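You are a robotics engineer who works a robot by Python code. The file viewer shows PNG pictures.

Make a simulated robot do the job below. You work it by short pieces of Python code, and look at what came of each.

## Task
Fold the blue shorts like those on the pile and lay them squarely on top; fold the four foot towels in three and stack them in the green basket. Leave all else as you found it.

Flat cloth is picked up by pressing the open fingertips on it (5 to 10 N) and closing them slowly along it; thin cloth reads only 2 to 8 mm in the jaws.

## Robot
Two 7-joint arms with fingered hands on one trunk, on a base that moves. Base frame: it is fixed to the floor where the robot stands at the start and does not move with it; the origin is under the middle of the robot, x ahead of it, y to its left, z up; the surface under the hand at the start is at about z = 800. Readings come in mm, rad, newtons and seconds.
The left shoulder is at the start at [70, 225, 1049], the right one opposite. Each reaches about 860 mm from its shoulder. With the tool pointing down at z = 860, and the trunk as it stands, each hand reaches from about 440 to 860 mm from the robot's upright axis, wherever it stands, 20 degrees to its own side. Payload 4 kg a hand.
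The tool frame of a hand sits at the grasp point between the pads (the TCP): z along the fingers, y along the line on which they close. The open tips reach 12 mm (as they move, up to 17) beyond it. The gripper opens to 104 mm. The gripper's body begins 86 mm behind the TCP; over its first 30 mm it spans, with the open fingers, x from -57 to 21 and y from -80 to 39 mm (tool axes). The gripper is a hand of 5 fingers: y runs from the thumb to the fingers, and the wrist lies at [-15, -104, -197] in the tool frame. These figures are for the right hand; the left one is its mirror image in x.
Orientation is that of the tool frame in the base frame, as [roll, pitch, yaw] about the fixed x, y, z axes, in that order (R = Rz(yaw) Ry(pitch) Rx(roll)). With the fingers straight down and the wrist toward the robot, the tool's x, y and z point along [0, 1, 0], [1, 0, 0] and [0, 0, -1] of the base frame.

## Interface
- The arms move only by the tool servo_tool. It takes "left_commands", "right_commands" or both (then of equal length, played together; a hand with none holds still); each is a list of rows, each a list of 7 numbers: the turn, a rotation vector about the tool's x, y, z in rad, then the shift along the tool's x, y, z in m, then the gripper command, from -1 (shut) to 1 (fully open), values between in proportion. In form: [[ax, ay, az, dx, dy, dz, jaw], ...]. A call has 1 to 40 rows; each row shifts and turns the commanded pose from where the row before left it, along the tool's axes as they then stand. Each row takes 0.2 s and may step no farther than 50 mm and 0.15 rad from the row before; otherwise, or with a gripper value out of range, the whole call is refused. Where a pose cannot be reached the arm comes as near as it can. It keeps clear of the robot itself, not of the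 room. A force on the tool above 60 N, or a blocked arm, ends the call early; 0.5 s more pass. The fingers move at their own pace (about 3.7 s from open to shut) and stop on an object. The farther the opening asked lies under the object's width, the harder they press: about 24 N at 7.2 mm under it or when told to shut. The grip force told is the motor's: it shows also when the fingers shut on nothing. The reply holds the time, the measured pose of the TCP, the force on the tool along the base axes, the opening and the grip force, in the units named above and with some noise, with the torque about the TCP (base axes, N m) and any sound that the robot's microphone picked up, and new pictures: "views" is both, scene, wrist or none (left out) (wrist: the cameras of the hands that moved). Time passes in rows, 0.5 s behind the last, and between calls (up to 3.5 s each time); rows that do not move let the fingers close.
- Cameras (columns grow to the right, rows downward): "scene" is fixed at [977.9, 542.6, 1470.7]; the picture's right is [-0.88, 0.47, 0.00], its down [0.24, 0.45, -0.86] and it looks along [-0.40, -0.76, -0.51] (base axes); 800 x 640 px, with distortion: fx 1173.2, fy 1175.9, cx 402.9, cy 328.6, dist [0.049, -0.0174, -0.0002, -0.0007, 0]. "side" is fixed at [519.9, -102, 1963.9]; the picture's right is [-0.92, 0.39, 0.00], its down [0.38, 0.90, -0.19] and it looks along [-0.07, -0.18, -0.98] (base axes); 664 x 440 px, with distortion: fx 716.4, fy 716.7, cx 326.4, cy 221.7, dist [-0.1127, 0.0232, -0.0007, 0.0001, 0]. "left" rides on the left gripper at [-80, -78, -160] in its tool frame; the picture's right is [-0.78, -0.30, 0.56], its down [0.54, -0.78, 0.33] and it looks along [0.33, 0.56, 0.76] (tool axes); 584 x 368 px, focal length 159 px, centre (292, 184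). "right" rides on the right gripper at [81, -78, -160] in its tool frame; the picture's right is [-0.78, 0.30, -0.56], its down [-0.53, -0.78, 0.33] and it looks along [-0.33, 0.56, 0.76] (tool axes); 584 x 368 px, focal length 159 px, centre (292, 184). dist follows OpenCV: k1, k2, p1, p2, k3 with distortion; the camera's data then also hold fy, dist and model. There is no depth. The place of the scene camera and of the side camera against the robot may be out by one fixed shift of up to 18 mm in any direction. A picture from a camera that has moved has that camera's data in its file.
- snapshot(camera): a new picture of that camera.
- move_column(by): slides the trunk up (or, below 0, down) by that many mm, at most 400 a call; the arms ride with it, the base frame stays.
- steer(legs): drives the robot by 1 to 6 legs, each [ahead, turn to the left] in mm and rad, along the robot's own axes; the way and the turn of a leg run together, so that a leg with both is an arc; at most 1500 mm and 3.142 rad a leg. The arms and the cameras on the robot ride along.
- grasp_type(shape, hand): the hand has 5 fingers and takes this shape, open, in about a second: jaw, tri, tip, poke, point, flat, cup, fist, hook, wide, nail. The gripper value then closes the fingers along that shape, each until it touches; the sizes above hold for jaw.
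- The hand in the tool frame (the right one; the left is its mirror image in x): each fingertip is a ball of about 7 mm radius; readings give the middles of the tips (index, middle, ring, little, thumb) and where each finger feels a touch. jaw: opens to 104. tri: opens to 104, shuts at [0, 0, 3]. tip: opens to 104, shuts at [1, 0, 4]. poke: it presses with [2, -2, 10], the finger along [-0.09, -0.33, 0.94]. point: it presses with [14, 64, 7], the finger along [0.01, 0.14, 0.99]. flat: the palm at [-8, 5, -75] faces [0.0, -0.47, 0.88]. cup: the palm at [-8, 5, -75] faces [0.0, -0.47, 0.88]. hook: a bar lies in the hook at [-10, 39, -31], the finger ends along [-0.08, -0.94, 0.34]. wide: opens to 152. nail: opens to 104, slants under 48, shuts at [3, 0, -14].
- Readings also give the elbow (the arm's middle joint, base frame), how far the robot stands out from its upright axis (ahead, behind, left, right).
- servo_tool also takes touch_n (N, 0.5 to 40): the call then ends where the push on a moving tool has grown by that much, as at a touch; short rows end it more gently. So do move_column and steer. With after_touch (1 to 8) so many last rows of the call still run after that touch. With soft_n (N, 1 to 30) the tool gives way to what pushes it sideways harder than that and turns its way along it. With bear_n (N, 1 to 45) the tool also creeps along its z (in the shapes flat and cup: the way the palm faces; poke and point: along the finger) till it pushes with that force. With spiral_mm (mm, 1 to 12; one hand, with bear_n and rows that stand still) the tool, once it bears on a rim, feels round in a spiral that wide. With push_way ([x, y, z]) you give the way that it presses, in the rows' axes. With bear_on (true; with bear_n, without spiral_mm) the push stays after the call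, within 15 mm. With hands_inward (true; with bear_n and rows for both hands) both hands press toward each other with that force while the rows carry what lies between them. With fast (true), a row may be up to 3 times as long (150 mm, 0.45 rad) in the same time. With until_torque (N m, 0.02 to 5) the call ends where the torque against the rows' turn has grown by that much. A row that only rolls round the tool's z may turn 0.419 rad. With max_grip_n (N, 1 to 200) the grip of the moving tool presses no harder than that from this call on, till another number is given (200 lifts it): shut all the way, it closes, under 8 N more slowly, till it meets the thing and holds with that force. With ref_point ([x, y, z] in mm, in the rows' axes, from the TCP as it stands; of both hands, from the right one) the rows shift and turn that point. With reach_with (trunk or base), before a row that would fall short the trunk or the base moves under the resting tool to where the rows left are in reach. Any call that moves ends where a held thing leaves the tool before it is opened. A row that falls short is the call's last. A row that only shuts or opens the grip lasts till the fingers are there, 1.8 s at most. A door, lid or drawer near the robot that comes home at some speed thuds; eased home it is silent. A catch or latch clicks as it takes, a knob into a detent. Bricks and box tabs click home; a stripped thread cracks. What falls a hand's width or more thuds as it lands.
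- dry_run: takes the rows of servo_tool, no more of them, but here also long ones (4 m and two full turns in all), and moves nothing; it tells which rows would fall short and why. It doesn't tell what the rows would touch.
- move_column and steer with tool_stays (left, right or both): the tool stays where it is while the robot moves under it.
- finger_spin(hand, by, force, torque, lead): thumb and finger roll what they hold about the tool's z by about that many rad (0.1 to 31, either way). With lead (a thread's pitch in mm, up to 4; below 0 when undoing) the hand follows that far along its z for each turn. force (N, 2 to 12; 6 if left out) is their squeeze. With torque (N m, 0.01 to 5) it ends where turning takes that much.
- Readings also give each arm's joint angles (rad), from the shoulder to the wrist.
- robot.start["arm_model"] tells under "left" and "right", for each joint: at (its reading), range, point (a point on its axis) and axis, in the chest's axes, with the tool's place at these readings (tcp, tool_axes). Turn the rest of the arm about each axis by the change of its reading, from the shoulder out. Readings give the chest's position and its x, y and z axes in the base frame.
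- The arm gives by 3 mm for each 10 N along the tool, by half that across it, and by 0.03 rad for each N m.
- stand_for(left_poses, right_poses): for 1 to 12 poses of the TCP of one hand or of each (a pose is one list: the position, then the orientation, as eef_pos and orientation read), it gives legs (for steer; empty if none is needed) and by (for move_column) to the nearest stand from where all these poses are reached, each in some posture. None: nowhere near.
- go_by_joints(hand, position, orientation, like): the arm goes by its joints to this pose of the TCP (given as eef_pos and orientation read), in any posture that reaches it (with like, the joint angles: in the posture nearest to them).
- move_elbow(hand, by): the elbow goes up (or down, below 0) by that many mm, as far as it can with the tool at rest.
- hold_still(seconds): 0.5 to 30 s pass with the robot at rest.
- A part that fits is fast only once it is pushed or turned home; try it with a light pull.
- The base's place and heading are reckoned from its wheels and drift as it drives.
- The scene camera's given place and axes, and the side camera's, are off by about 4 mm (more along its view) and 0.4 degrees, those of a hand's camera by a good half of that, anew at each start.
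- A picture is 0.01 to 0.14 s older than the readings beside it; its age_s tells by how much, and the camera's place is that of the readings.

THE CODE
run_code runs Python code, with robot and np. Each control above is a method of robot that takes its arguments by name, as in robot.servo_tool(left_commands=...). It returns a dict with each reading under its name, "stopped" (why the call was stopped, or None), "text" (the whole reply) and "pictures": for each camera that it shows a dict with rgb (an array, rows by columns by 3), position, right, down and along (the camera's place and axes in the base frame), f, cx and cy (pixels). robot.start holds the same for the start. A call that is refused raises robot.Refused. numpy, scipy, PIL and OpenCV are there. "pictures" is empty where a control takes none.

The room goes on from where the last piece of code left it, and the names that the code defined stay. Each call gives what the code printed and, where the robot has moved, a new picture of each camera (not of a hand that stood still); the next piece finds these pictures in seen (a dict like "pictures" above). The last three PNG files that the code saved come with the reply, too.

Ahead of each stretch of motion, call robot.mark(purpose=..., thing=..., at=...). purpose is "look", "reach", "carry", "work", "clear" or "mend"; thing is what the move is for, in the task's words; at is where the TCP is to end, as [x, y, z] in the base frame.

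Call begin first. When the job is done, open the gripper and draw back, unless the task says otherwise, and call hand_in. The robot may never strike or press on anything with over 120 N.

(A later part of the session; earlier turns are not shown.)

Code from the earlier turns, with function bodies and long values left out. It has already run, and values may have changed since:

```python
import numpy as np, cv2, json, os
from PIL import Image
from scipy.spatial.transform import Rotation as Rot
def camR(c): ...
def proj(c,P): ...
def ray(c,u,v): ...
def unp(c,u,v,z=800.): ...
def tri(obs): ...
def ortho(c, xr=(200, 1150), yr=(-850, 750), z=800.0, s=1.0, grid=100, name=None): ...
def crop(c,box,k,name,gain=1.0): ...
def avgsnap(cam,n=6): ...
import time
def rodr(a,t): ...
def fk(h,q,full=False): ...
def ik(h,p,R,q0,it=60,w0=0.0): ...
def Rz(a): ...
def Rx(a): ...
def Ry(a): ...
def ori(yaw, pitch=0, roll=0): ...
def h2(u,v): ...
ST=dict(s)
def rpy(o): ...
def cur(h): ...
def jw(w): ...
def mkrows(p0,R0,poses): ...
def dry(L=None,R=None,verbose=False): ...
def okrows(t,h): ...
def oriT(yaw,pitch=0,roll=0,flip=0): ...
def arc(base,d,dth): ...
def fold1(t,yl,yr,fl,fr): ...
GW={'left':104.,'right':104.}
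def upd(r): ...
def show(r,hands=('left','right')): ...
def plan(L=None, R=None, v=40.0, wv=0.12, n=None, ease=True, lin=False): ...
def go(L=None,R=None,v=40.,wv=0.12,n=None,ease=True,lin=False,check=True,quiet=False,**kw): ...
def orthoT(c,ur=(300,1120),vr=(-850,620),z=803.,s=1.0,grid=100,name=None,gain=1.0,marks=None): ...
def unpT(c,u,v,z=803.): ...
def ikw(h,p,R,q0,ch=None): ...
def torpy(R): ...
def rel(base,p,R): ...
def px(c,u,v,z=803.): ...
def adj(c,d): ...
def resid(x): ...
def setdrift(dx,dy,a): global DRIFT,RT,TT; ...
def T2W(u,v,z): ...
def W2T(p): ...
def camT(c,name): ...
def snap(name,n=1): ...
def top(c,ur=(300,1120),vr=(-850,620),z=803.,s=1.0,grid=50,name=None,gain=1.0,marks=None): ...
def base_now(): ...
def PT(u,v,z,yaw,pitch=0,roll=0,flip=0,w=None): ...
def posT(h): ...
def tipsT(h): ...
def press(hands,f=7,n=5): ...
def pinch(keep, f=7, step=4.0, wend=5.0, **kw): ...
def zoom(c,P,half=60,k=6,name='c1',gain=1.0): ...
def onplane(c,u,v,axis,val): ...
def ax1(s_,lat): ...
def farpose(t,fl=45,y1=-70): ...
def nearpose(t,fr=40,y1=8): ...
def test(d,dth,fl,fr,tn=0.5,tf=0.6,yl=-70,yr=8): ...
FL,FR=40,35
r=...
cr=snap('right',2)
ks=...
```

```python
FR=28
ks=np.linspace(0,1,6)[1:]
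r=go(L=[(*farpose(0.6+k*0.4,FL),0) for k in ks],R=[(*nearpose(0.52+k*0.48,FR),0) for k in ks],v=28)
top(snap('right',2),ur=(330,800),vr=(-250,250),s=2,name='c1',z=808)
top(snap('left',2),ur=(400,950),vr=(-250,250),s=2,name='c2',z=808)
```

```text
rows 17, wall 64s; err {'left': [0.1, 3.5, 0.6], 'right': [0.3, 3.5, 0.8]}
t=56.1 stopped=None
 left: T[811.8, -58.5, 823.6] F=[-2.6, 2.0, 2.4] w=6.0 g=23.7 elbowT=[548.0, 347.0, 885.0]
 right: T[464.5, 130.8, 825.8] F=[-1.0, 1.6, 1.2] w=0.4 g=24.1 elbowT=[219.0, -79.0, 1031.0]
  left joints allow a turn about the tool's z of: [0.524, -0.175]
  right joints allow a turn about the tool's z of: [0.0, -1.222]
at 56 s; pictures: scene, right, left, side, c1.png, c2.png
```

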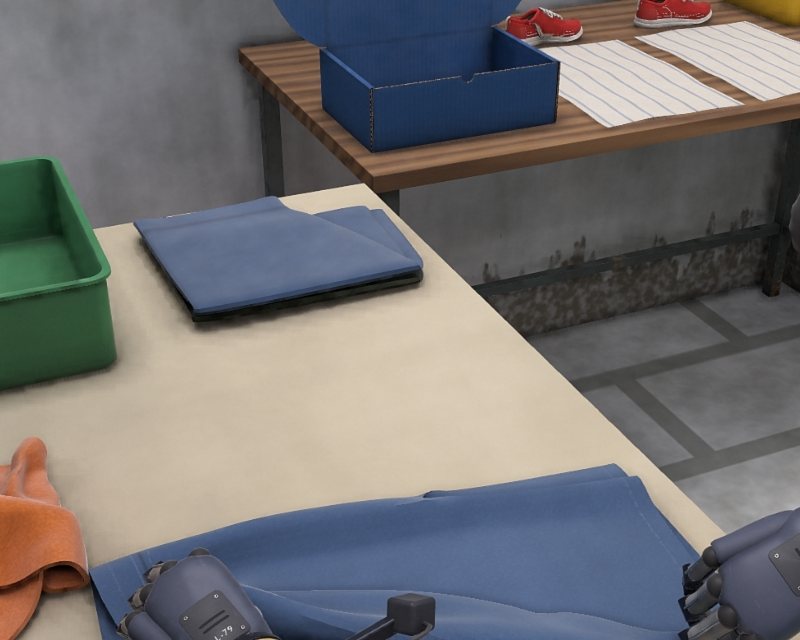

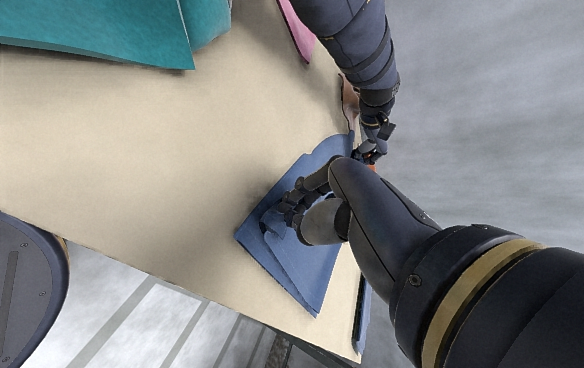

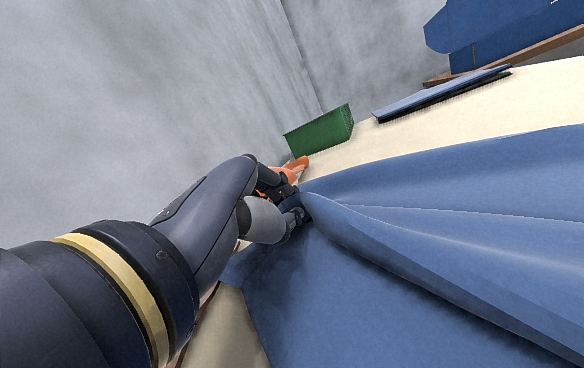

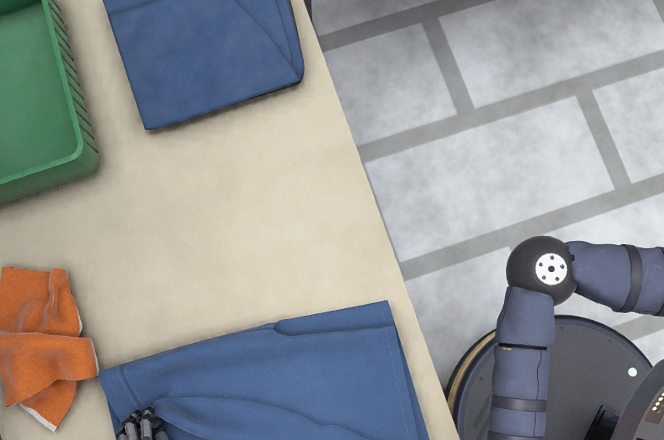

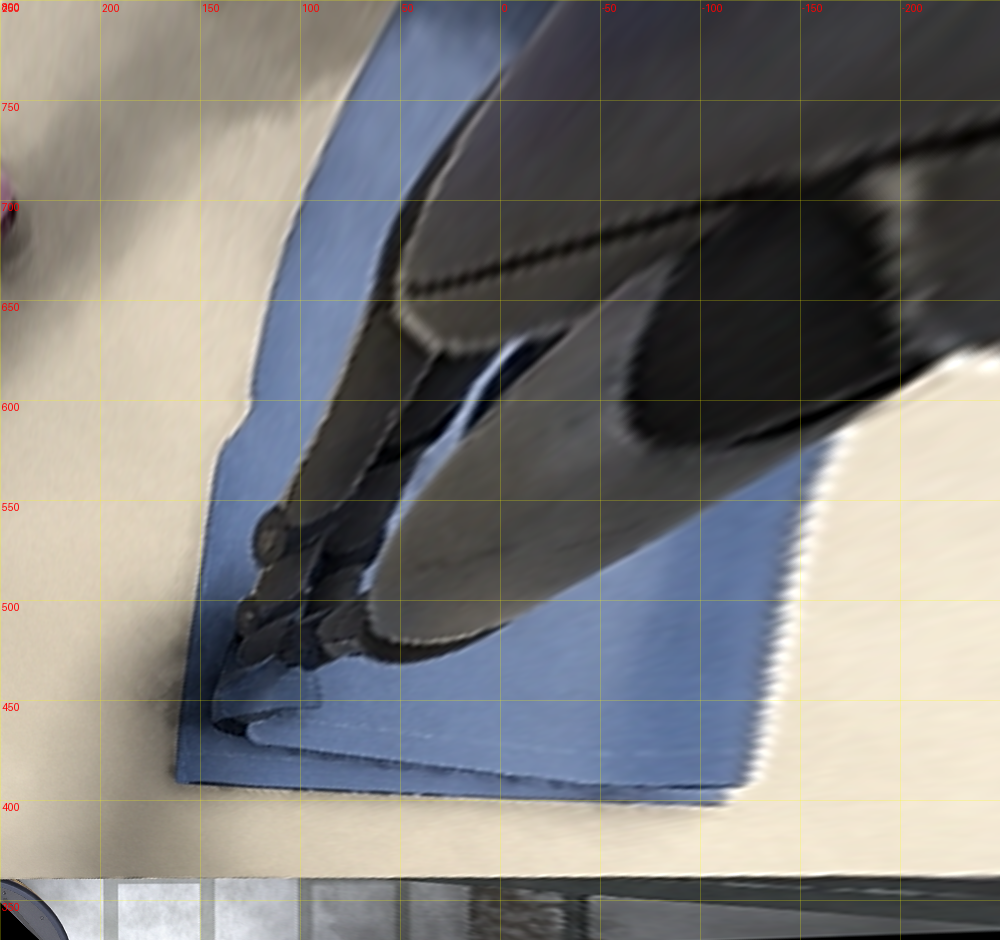

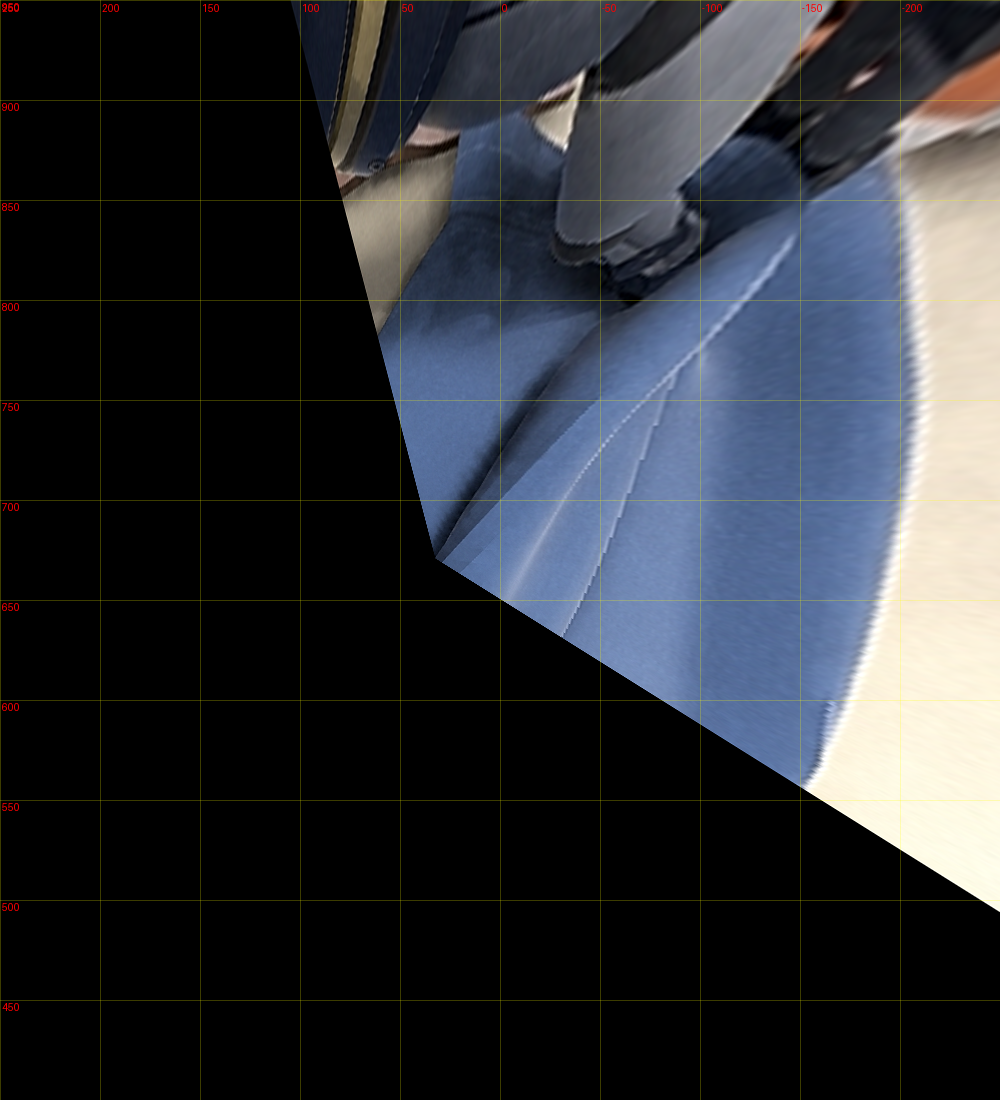

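```python
robot.mark(purpose='clear',thing='blue shorts',at=T2W(790,60,960).round().tolist())
pL,RL=cur('left'); pR,RR=cur('right')
r=go(L=[(T2W(812,-54,832),RL,24),(T2W(808,-10,868),RL,40),(T2W(790,70,960),oriT(-55,10),60)],
     R=[(T2W(458,134,828),RR,24),(T2W(452,160,868),oriT(5,0,flip=-18),40),(T2W(450,150,970),oriT(-5,0),60)],n=17,ease=False,check=True) if False else None
def seq(segs,check=True,**kw):
    # segs: list of (L waypoint, R waypoint, rows); straight pieces with given row counts, played as one call
    st={h:(*cur(h),GW[h]) for h in ('left','right')}; out={}
    for l,r_,n in segs:
        for h,a in (('left',l),('right',r_)):
            if a is None and all(x[0 if h=='left' else 1] is None for x in segs): continue
            p0,R0,w0=st[h]; a=a or (None,None,None)
            p1=p0 if a[0] is None else np.array(a[0],float); R1=R0 if a[1] is None else a[1]; w1=w0 if a[2] is None else a[2]
            rv=Rot.from_matrix(R0.T@R1).as_rotvec()
            for k in np.arange(1,n+1)/n: out.setdefault(h,[]).append((p0+(p1-p0)*k,R0@Rot.from_rotvec(rv*k).as_matrix(),w0+(w1-w0)*k))
            st[h]=(p1,R1,w1)
    if check:
        t=dry(**{('L' if h=='left' else 'R'):o for h,o in out.items()})
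        if 'fall short' in t: print('NOT RUN:',t[:900]); raise RuntimeError('dry run fails')
    t0=time.time()
    r=upd(robot.servo_tool(**{h+'_commands':mkrows(*cur(h),o) for h,o in out.items()},**kw))
    for h in out: GW[h]=st[h][2]
    print(f'wall {time.time()-t0:.0f}s'); show(r,tuple(out)); return r
r=seq([((T2W(812,-54,832),RL,24),(T2W(458,134,828),RR,24),4),
       ((T2W(808,-10,868),RL,40),(T2W(452,158,868),oriT(5,0,flip=-18),40),4),
       ((T2W(780,60,970),oriT(-55,10),60),(T2W(450,140,980),oriT(-5,0),60),6)])
top(snap('right',2),ur=(330,950),vr=(-250,250),s=1.6,name='c1',z=808)
top(snap('left',2),ur=(330,950),vr=(-250,250),s=1.6,name='c2',z=808)
```

```text
wall 37s
t=60.0 stopped=None
 left: T[779.9, 58.4, 970.9] F=[-0.2, 2.0, 2.6] w=58.8 g=0.1 elbowT=[580.0, 421.0, 1006.0]
 right: T[450.5, 140.2, 979.4] F=[-0.5, 0.5, 0.6] w=59.6 g=0.0 elbowT=[168.0, -119.0, 1163.0]
  left joints allow a turn about the tool's z of: [1.396, -2.618]
  right joints allow a turn about the tool's z of: [0.524, -1.745]
at 60 s; pictures: scene, right, left, side, c1.png, c2.png
```

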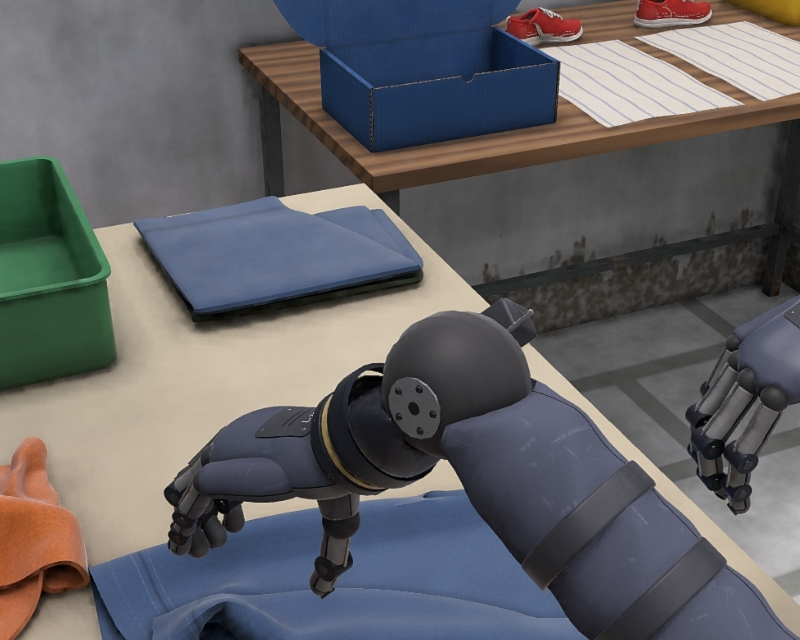

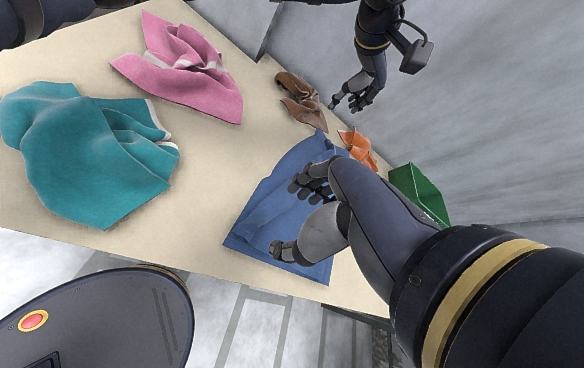

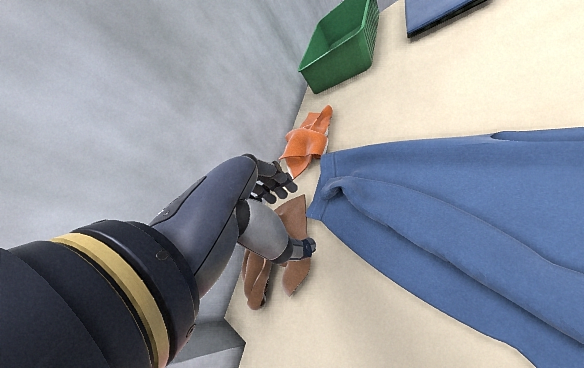

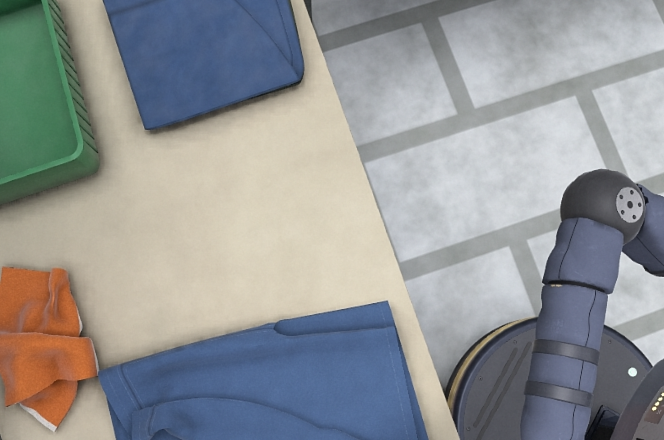

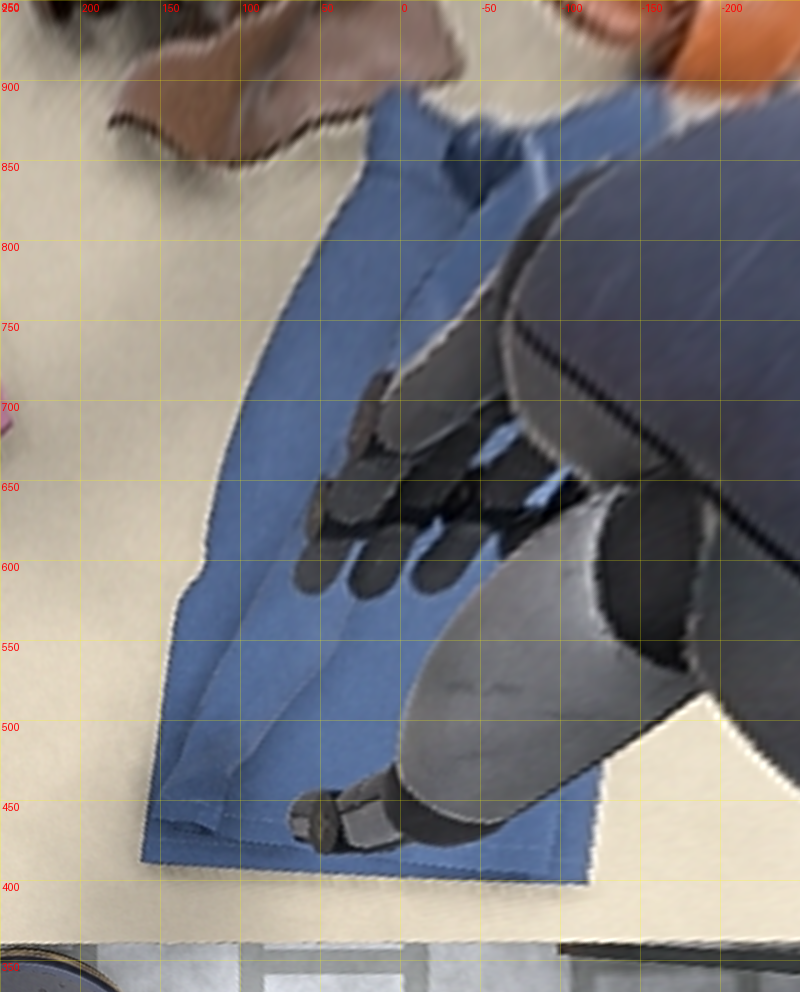

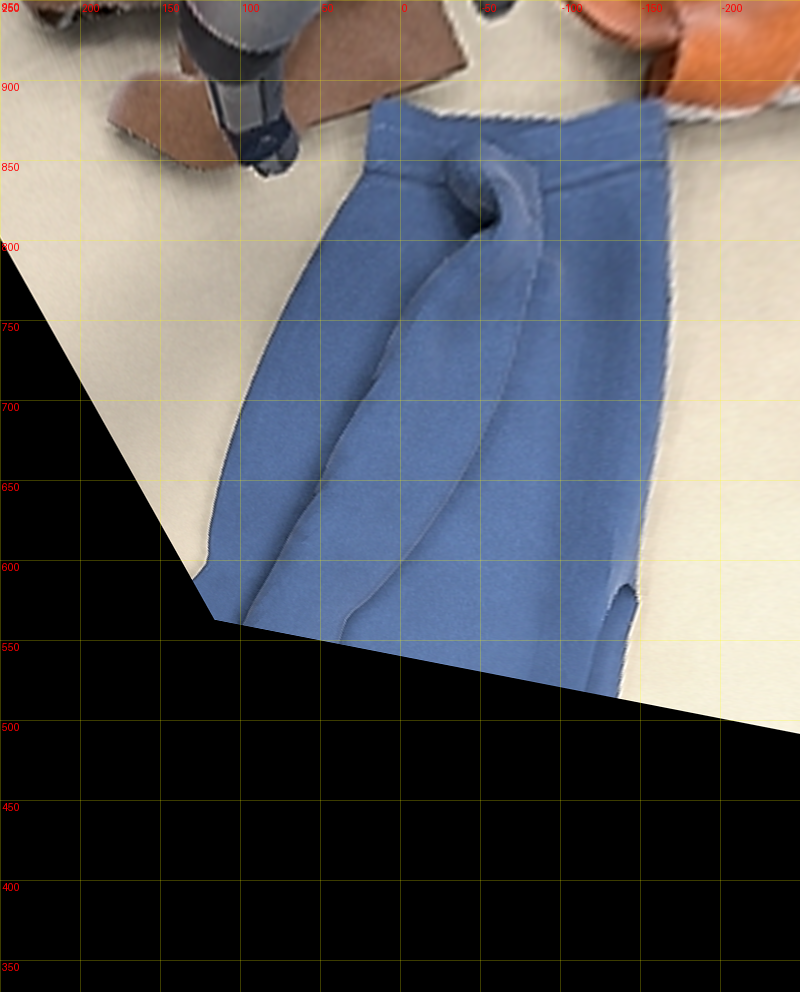

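```python
cl=snap('left',4); crop(cl,(290,120,470,290),6,'c1',1.2)
c=snap('scene',3); crop(c,(80,500,480,640),3.3,'c2',1.4)
cs=snap('side',4); crop(cs,(90,290,440,440),4,'c3',1.4)
```

```text
at 60 s; pictures: c1.png, c2.png, c3.png
```

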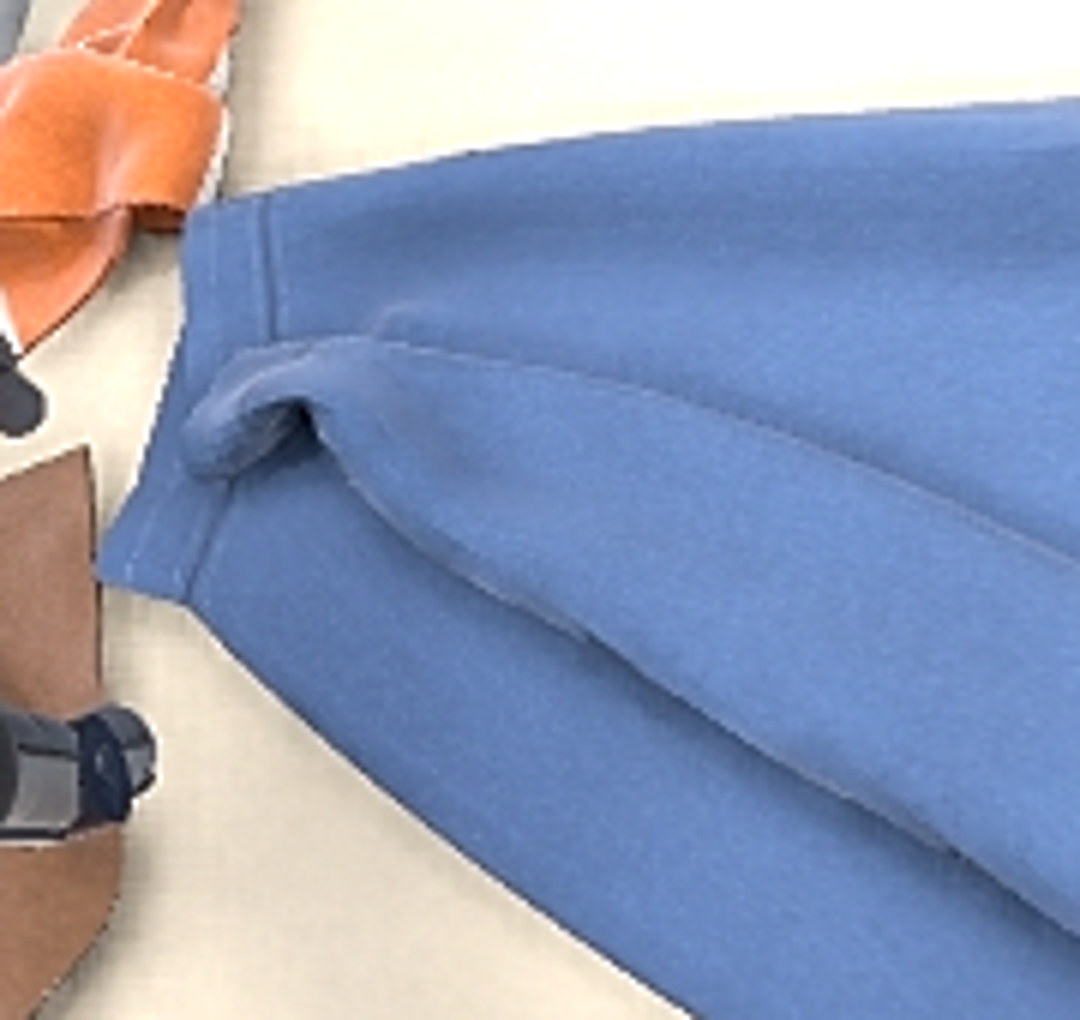

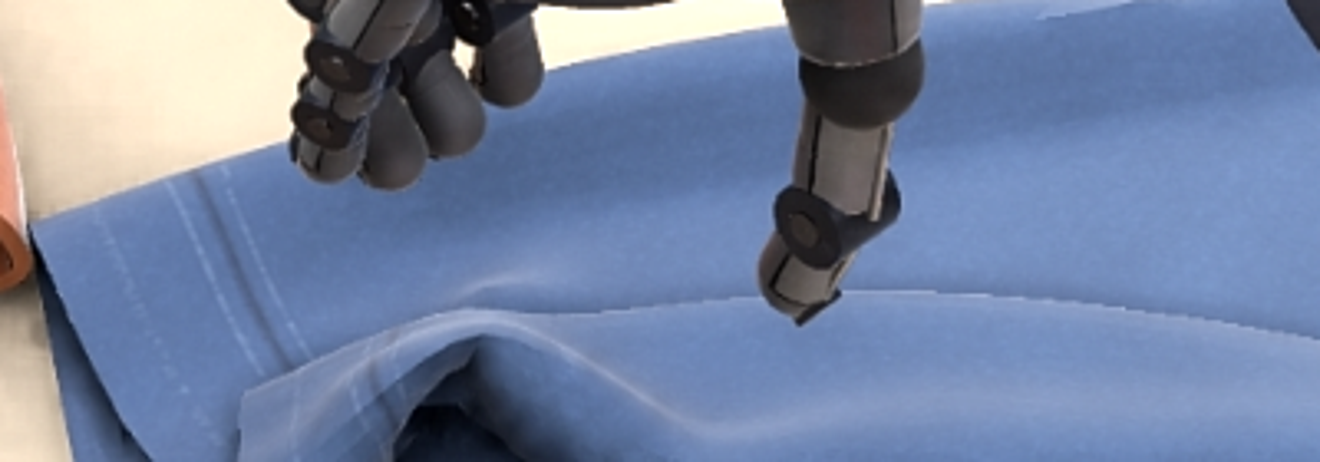

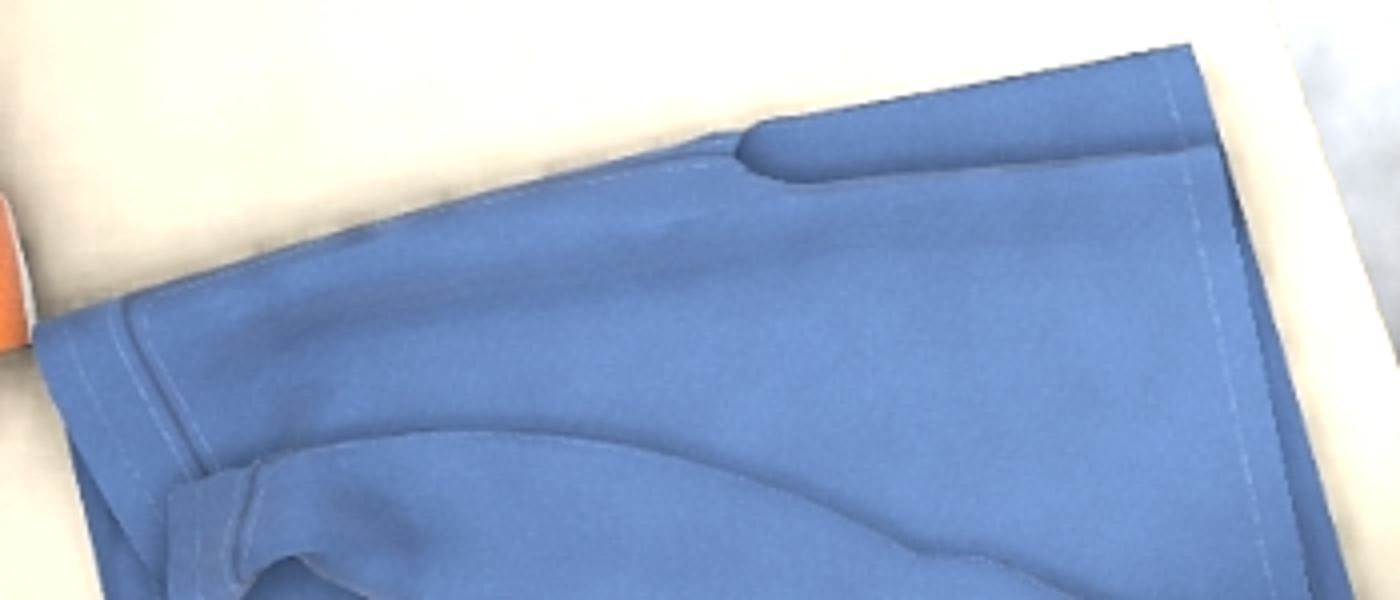

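```python
def multi(cs_,ur,vr,z=803.,s=2.,name='c1',gain=1.2,grid=50,marks=None):
    ims=[top(c,ur,vr,z,s,grid,None,gain,marks) for c in cs_]
    W=sum(i.width for i in ims)+6*(len(ims)-1); out=Image.new('RGB',(W,ims[0].height),(255,255,255)); x=0
    for i in ims: out.paste(i,(x,0)); x+=i.width+6
    out.save(f'/tmp/{name}.png'); return out
multi([cs,cl,c],(520,910),(-190,20),z=812,s=2.4,grid=25,gain=1.3)
```

```text
at 60 s; pictures: c1.png
```

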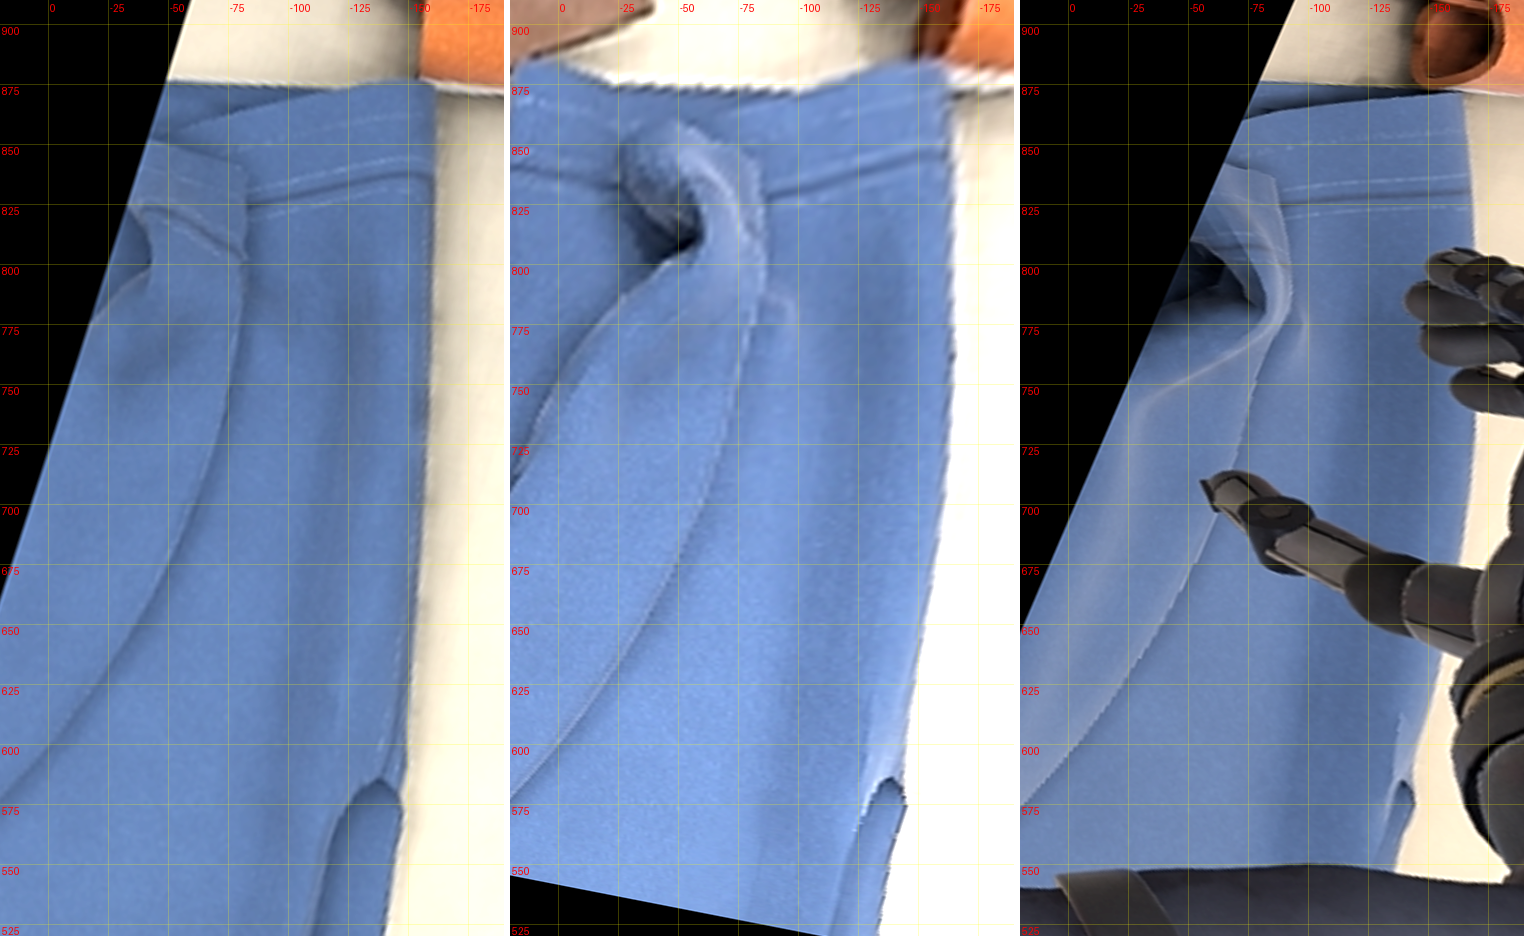

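```python
nrm=np.array([0.455,0.89]); e0=np.array([682,-52])
p0=e0-nrm*27
robot.mark(purpose='mend',thing='blue shorts',at=T2W(*p0,816).round().tolist())
r=go(L=[PT(p0[0]+10,p0[1]+20,870,-112,0,w=24),PT(*p0,820,-117,0,w=16)],v=30)
r=press(('left',),f=5,n=6); print(tipsT('left'))
zoom(snap('left'),posT('left'),70,6,'c1',1.3)
```

```text
rows 13, wall 17s; err {'left': [0.8, 4.1, -0.6]}
t=63.8 stopped=None
 left: T[670.5, -75.1, 819.4] F=[-1.4, -0.3, 2.3] w=16.0 g=0.1 elbowT=[565.0, 268.0, 962.0]
  left joints allow a turn about the tool's z of: [0.349, -2.443]
t=65.5 stopped=None
 left: T[670.5, -75.3, 816.8] F=[-1.6, -0.1, 4.6] w=15.2 g=0.2 elbowT=[564.0, 268.0, 960.0]
  left_mean force: [-1.62, -0.21, 3.42]
  right_mean force: [-0.88, 0.92, 0.59]
  left joints allow a turn about the tool's z of: [0.349, -2.443]
[[ 658.2  -85.5  813.4]
 [ 673.3  -93.4  812.4]
 [ 688.6 -102.2  817.3]
 [ 701.6 -110.1  828.1]
 [ 677.8  -61.4  813.8]]
at 65 s; pictures: scene, left, side, c1.png
```

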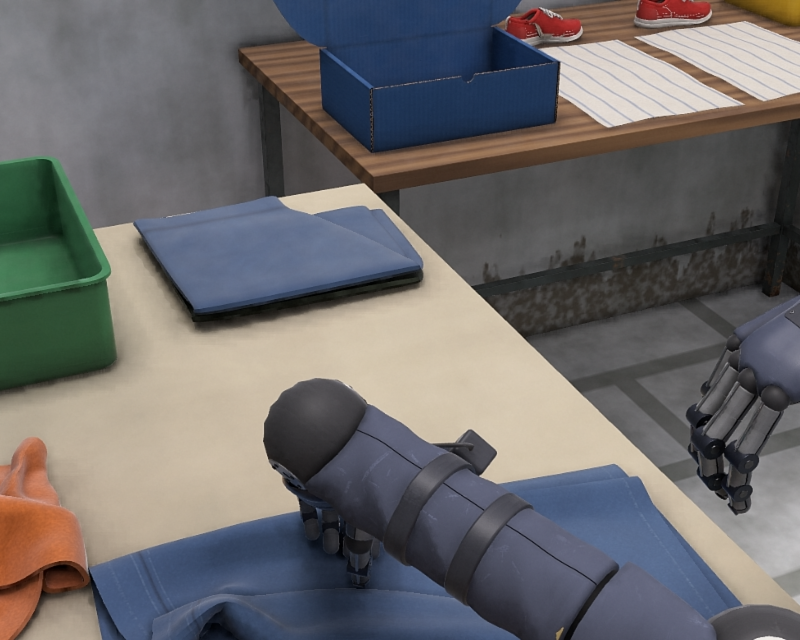

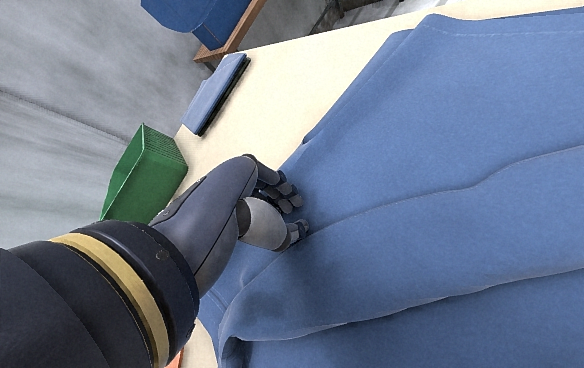

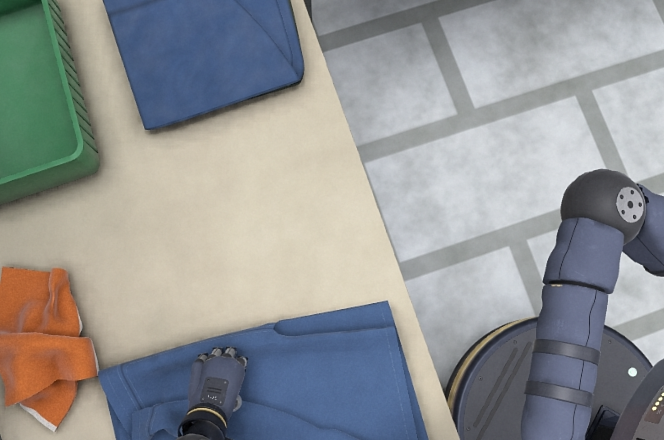

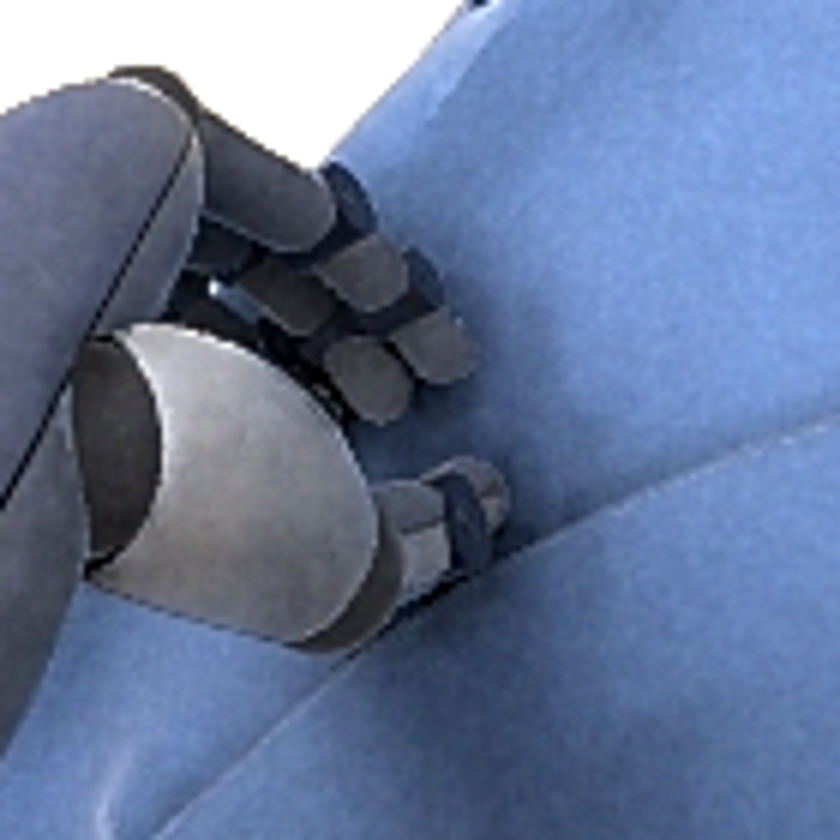

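```python
def spread(h,w1,n,keep=1,dz=0,**kw):
    ws=np.linspace(GW[h],w1,n+1); rows=[[0,0,0,0,-keep*(b-a)/2000,dz/n/1000,jw(b)] for a,b in zip(ws[:-1],ws[1:])]
    t0=time.time(); r=upd(robot.servo_tool(**{h+'_commands':rows},**kw)); GW[h]=w1; show(r,(h,)); print(tipsT(h),round(time.time()-t0)); return r
r=spread('left',100,18,dz=0.5)
crop(snap('left',2),(180,100,584,368),3,'c1',1.2)
```

```text
t=69.5 stopped=None
 left: T[688.7, -38.3, 816.0] F=[-3.2, 2.2, 2.0] w=95.6 g=0.0 elbowT=[571.0, 296.0, 957.0]
  left joints allow a turn about the tool's z of: [0.524, -2.967]
[[ 657.1  -86.2  812.6]
 [ 671.1  -97.3  812.8]
 [ 687.6 -102.6  815.8]
 [ 701.4 -107.9  834.9]
 [ 713.4   13.7  814.3]] 118
at 70 s; pictures: scene, left, side, c1.png
```

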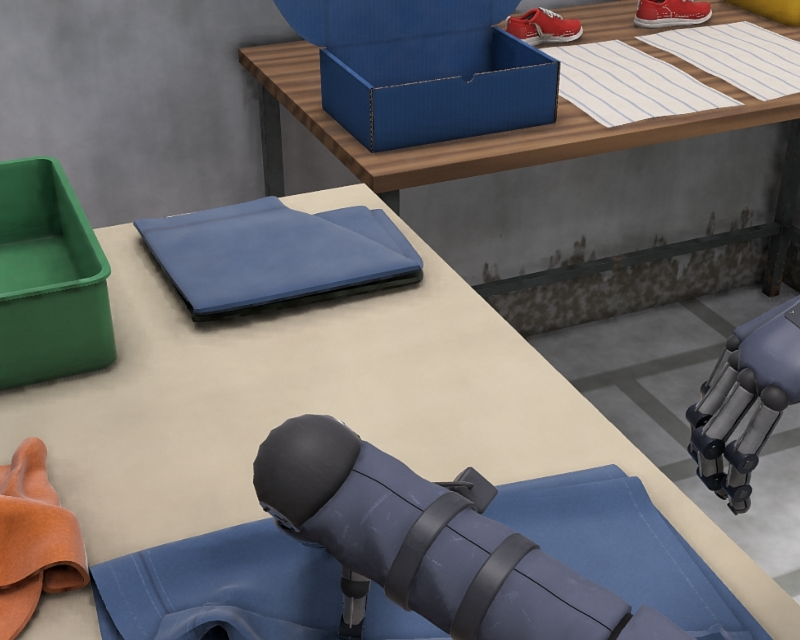

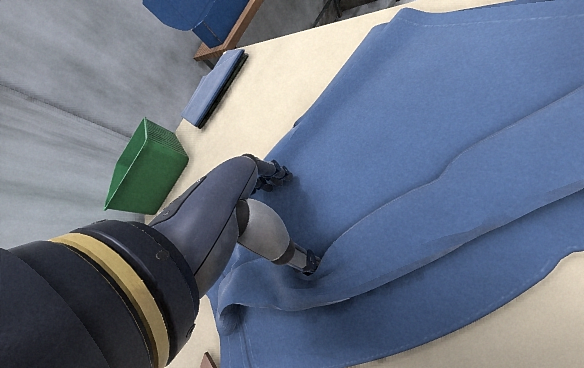

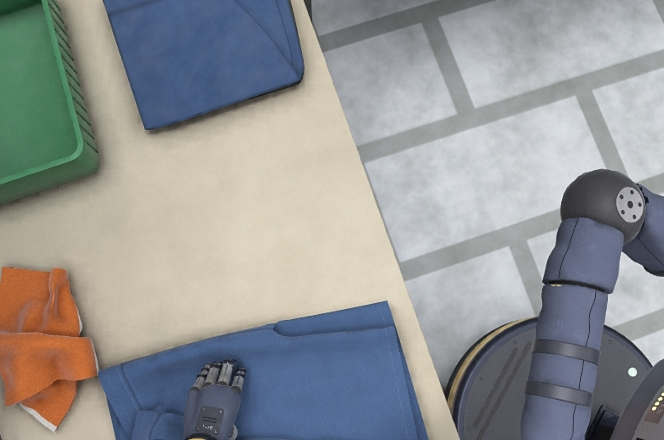

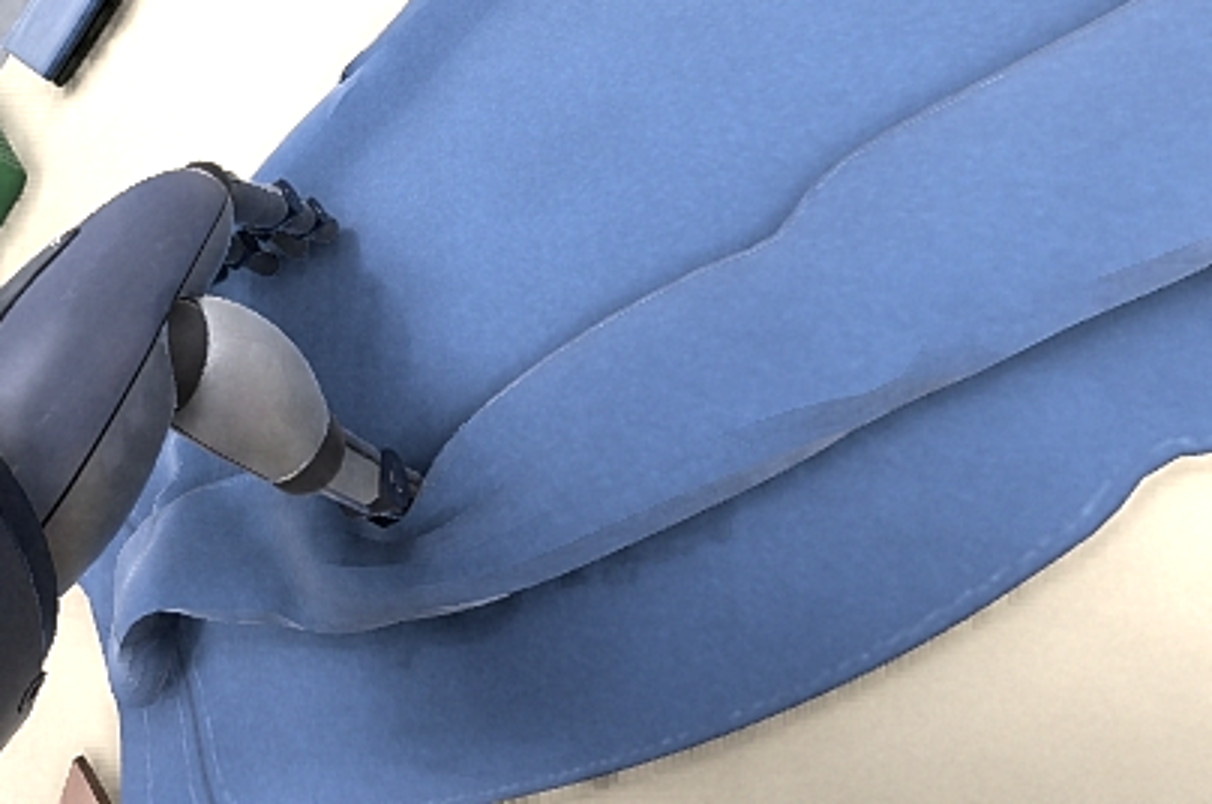

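```python
def at_tip(h,idx,P,R):
    # TCP position so that fingertip idx (as now bent) is at table point P with orientation R
    return T2W(*P)-R@np.array(ST[h+'_fingertips'][idx])
R1=oriT(-117,9)
r=seq([((at_tip('left',4,(716,19,815.5),R1),R1,100),None,3),
       ((at_tip('left',4,(745,85,819),R1),R1,100),None,7)])
print(tipsT('left'))
crop(snap('left',2),(180,60,584,368),3,'c1',1.2)
top(snap('right',2),ur=(330,950),vr=(-250,250),s=1.4,name='c2',z=810)
```

```text
wall 47s
t=72.2 stopped=None
 left: T[721.8, 33.8, 829.6] F=[-1.3, 1.3, 1.0] w=96.0 g=0.1 elbowT=[575.0, 358.0, 949.0]
  left joints allow a turn about the tool's z of: [0.698, -3.84]
[[690.3 -14.  835.1]
 [706.3 -21.2 834.5]
 [721.  -29.9 838.7]
 [736.1 -32.5 857.3]
 [748.1  84.8 818.5]]
at 72 s; pictures: scene, left, side, c1.png, c2.png
```

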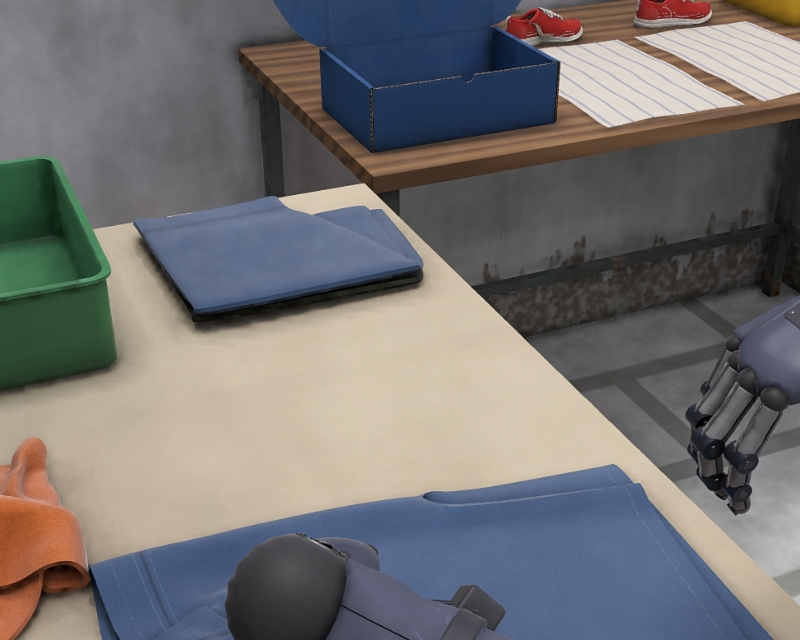

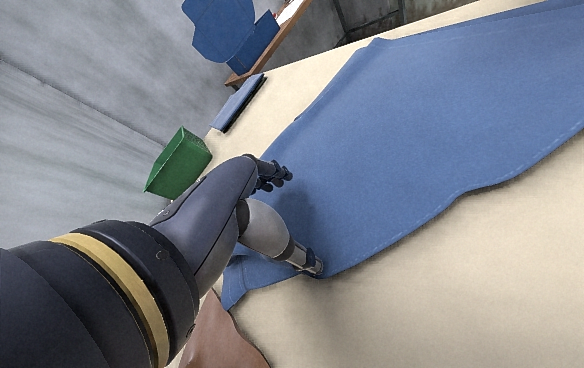

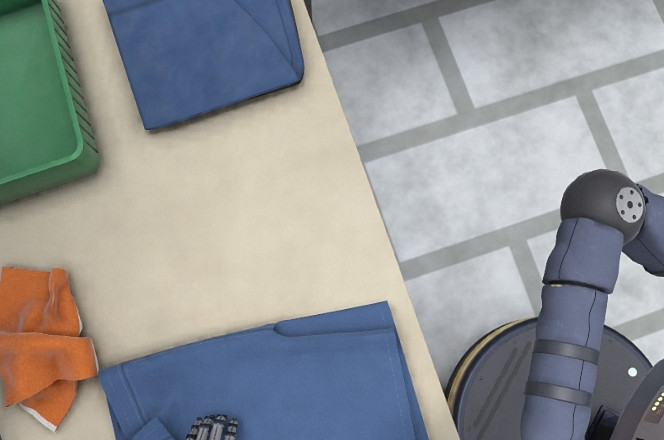

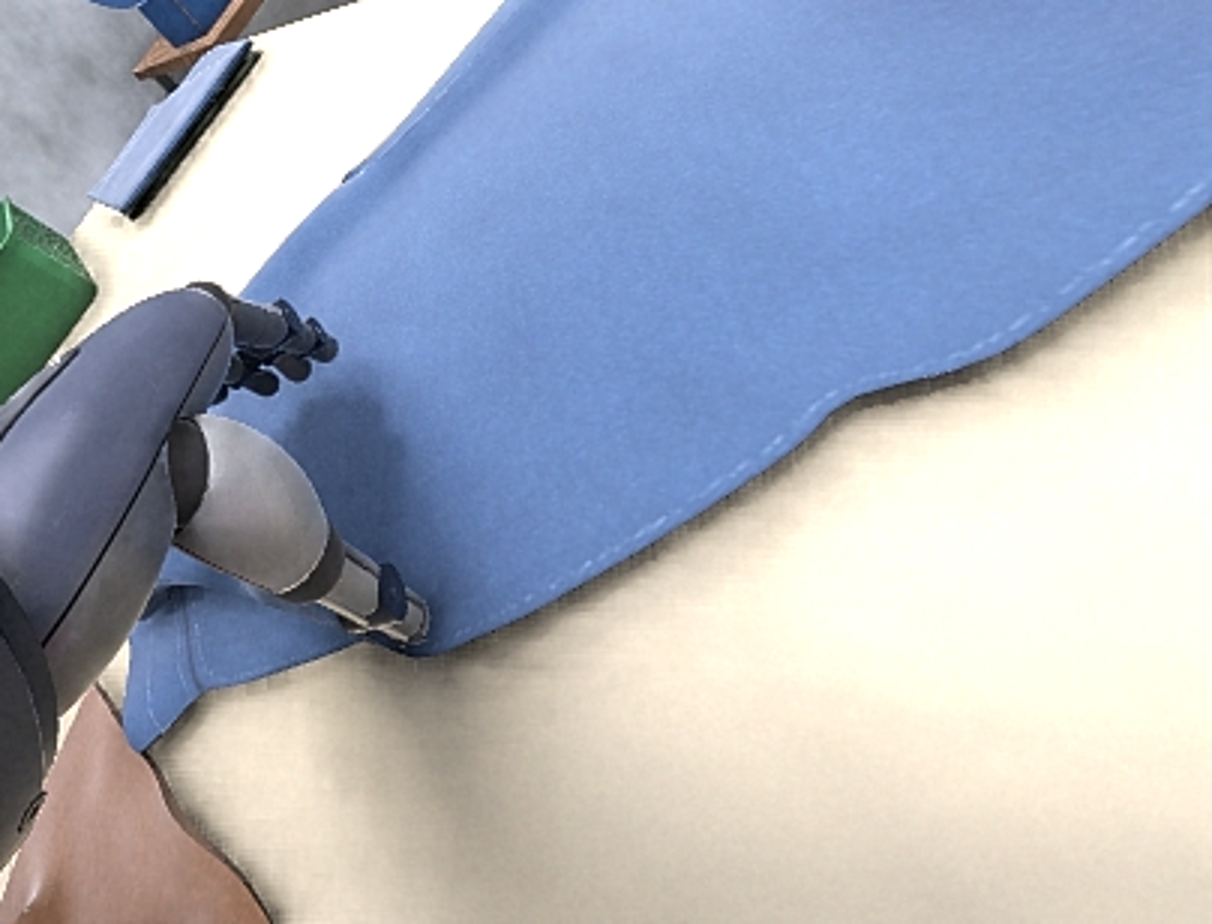

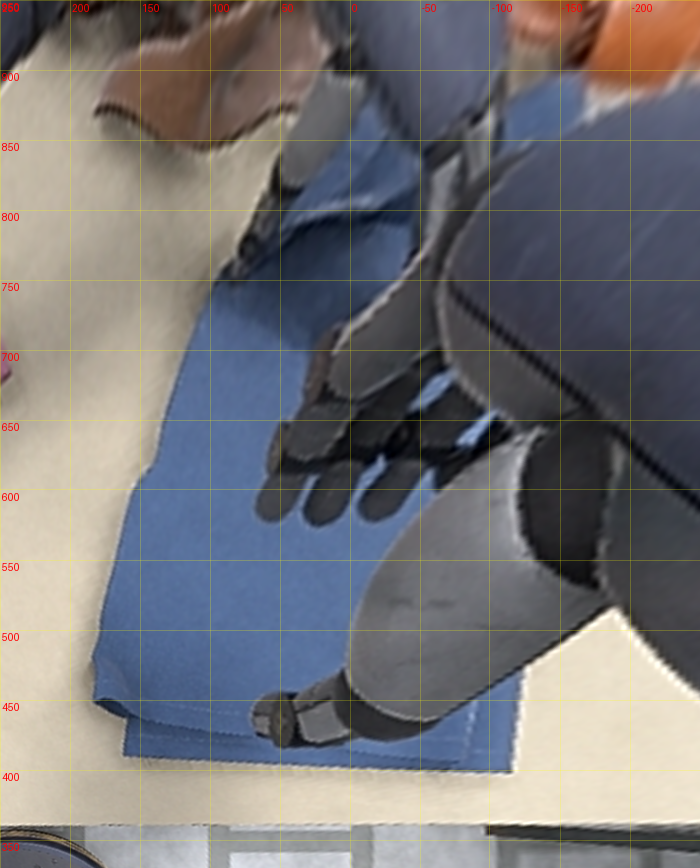

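```python
robot.mark(purpose='mend',thing='blue shorts',at=T2W(770,-20,900).round().tolist())
r=go(L=[PT(728,35,860,-117,8,w=90),PT(765,-10,905,-120,0,w=55)],n=9)
cl=snap('left',3); cs=snap('side',3); c=snap('scene',2); cr=snap('right',2)
multi([cs,cl,c],(720,910),(-190,100),z=815,s=1.8,grid=25,gain=1.3)
crop(c,(80,520,300,640),5,'c2',1.4); crop(cs,(90,360,240,440),7,'c3',1.3)
```

```text
NOT RUN: left hand would fall short: row 9 (row 9: the arm is stretched; short by 3.0 mm and 0.0 rad; the last pose is in reach with the trunk moved by 50.0 mm; with reach_with the robot looks for a place from which the rows are in reach)
Traceback (most recent call last):
  File "code35", line 3, in <module>
    r=go(L=[PT(728,35,860,-117,8,w=90),PT(765,-10,905,-120,0,w=55)],n=9)
  File "code10", line 53, in go
    if 'fall short' in t: print('NOT RUN:',t[:900]); raise RuntimeError('dry run fails')
                                                     ^^^^^^^^^^^^^^^^^^^^^^^^^^^^^^^^^^^
RuntimeError: dry run fails
at 72 s; pictures: scene, side
```

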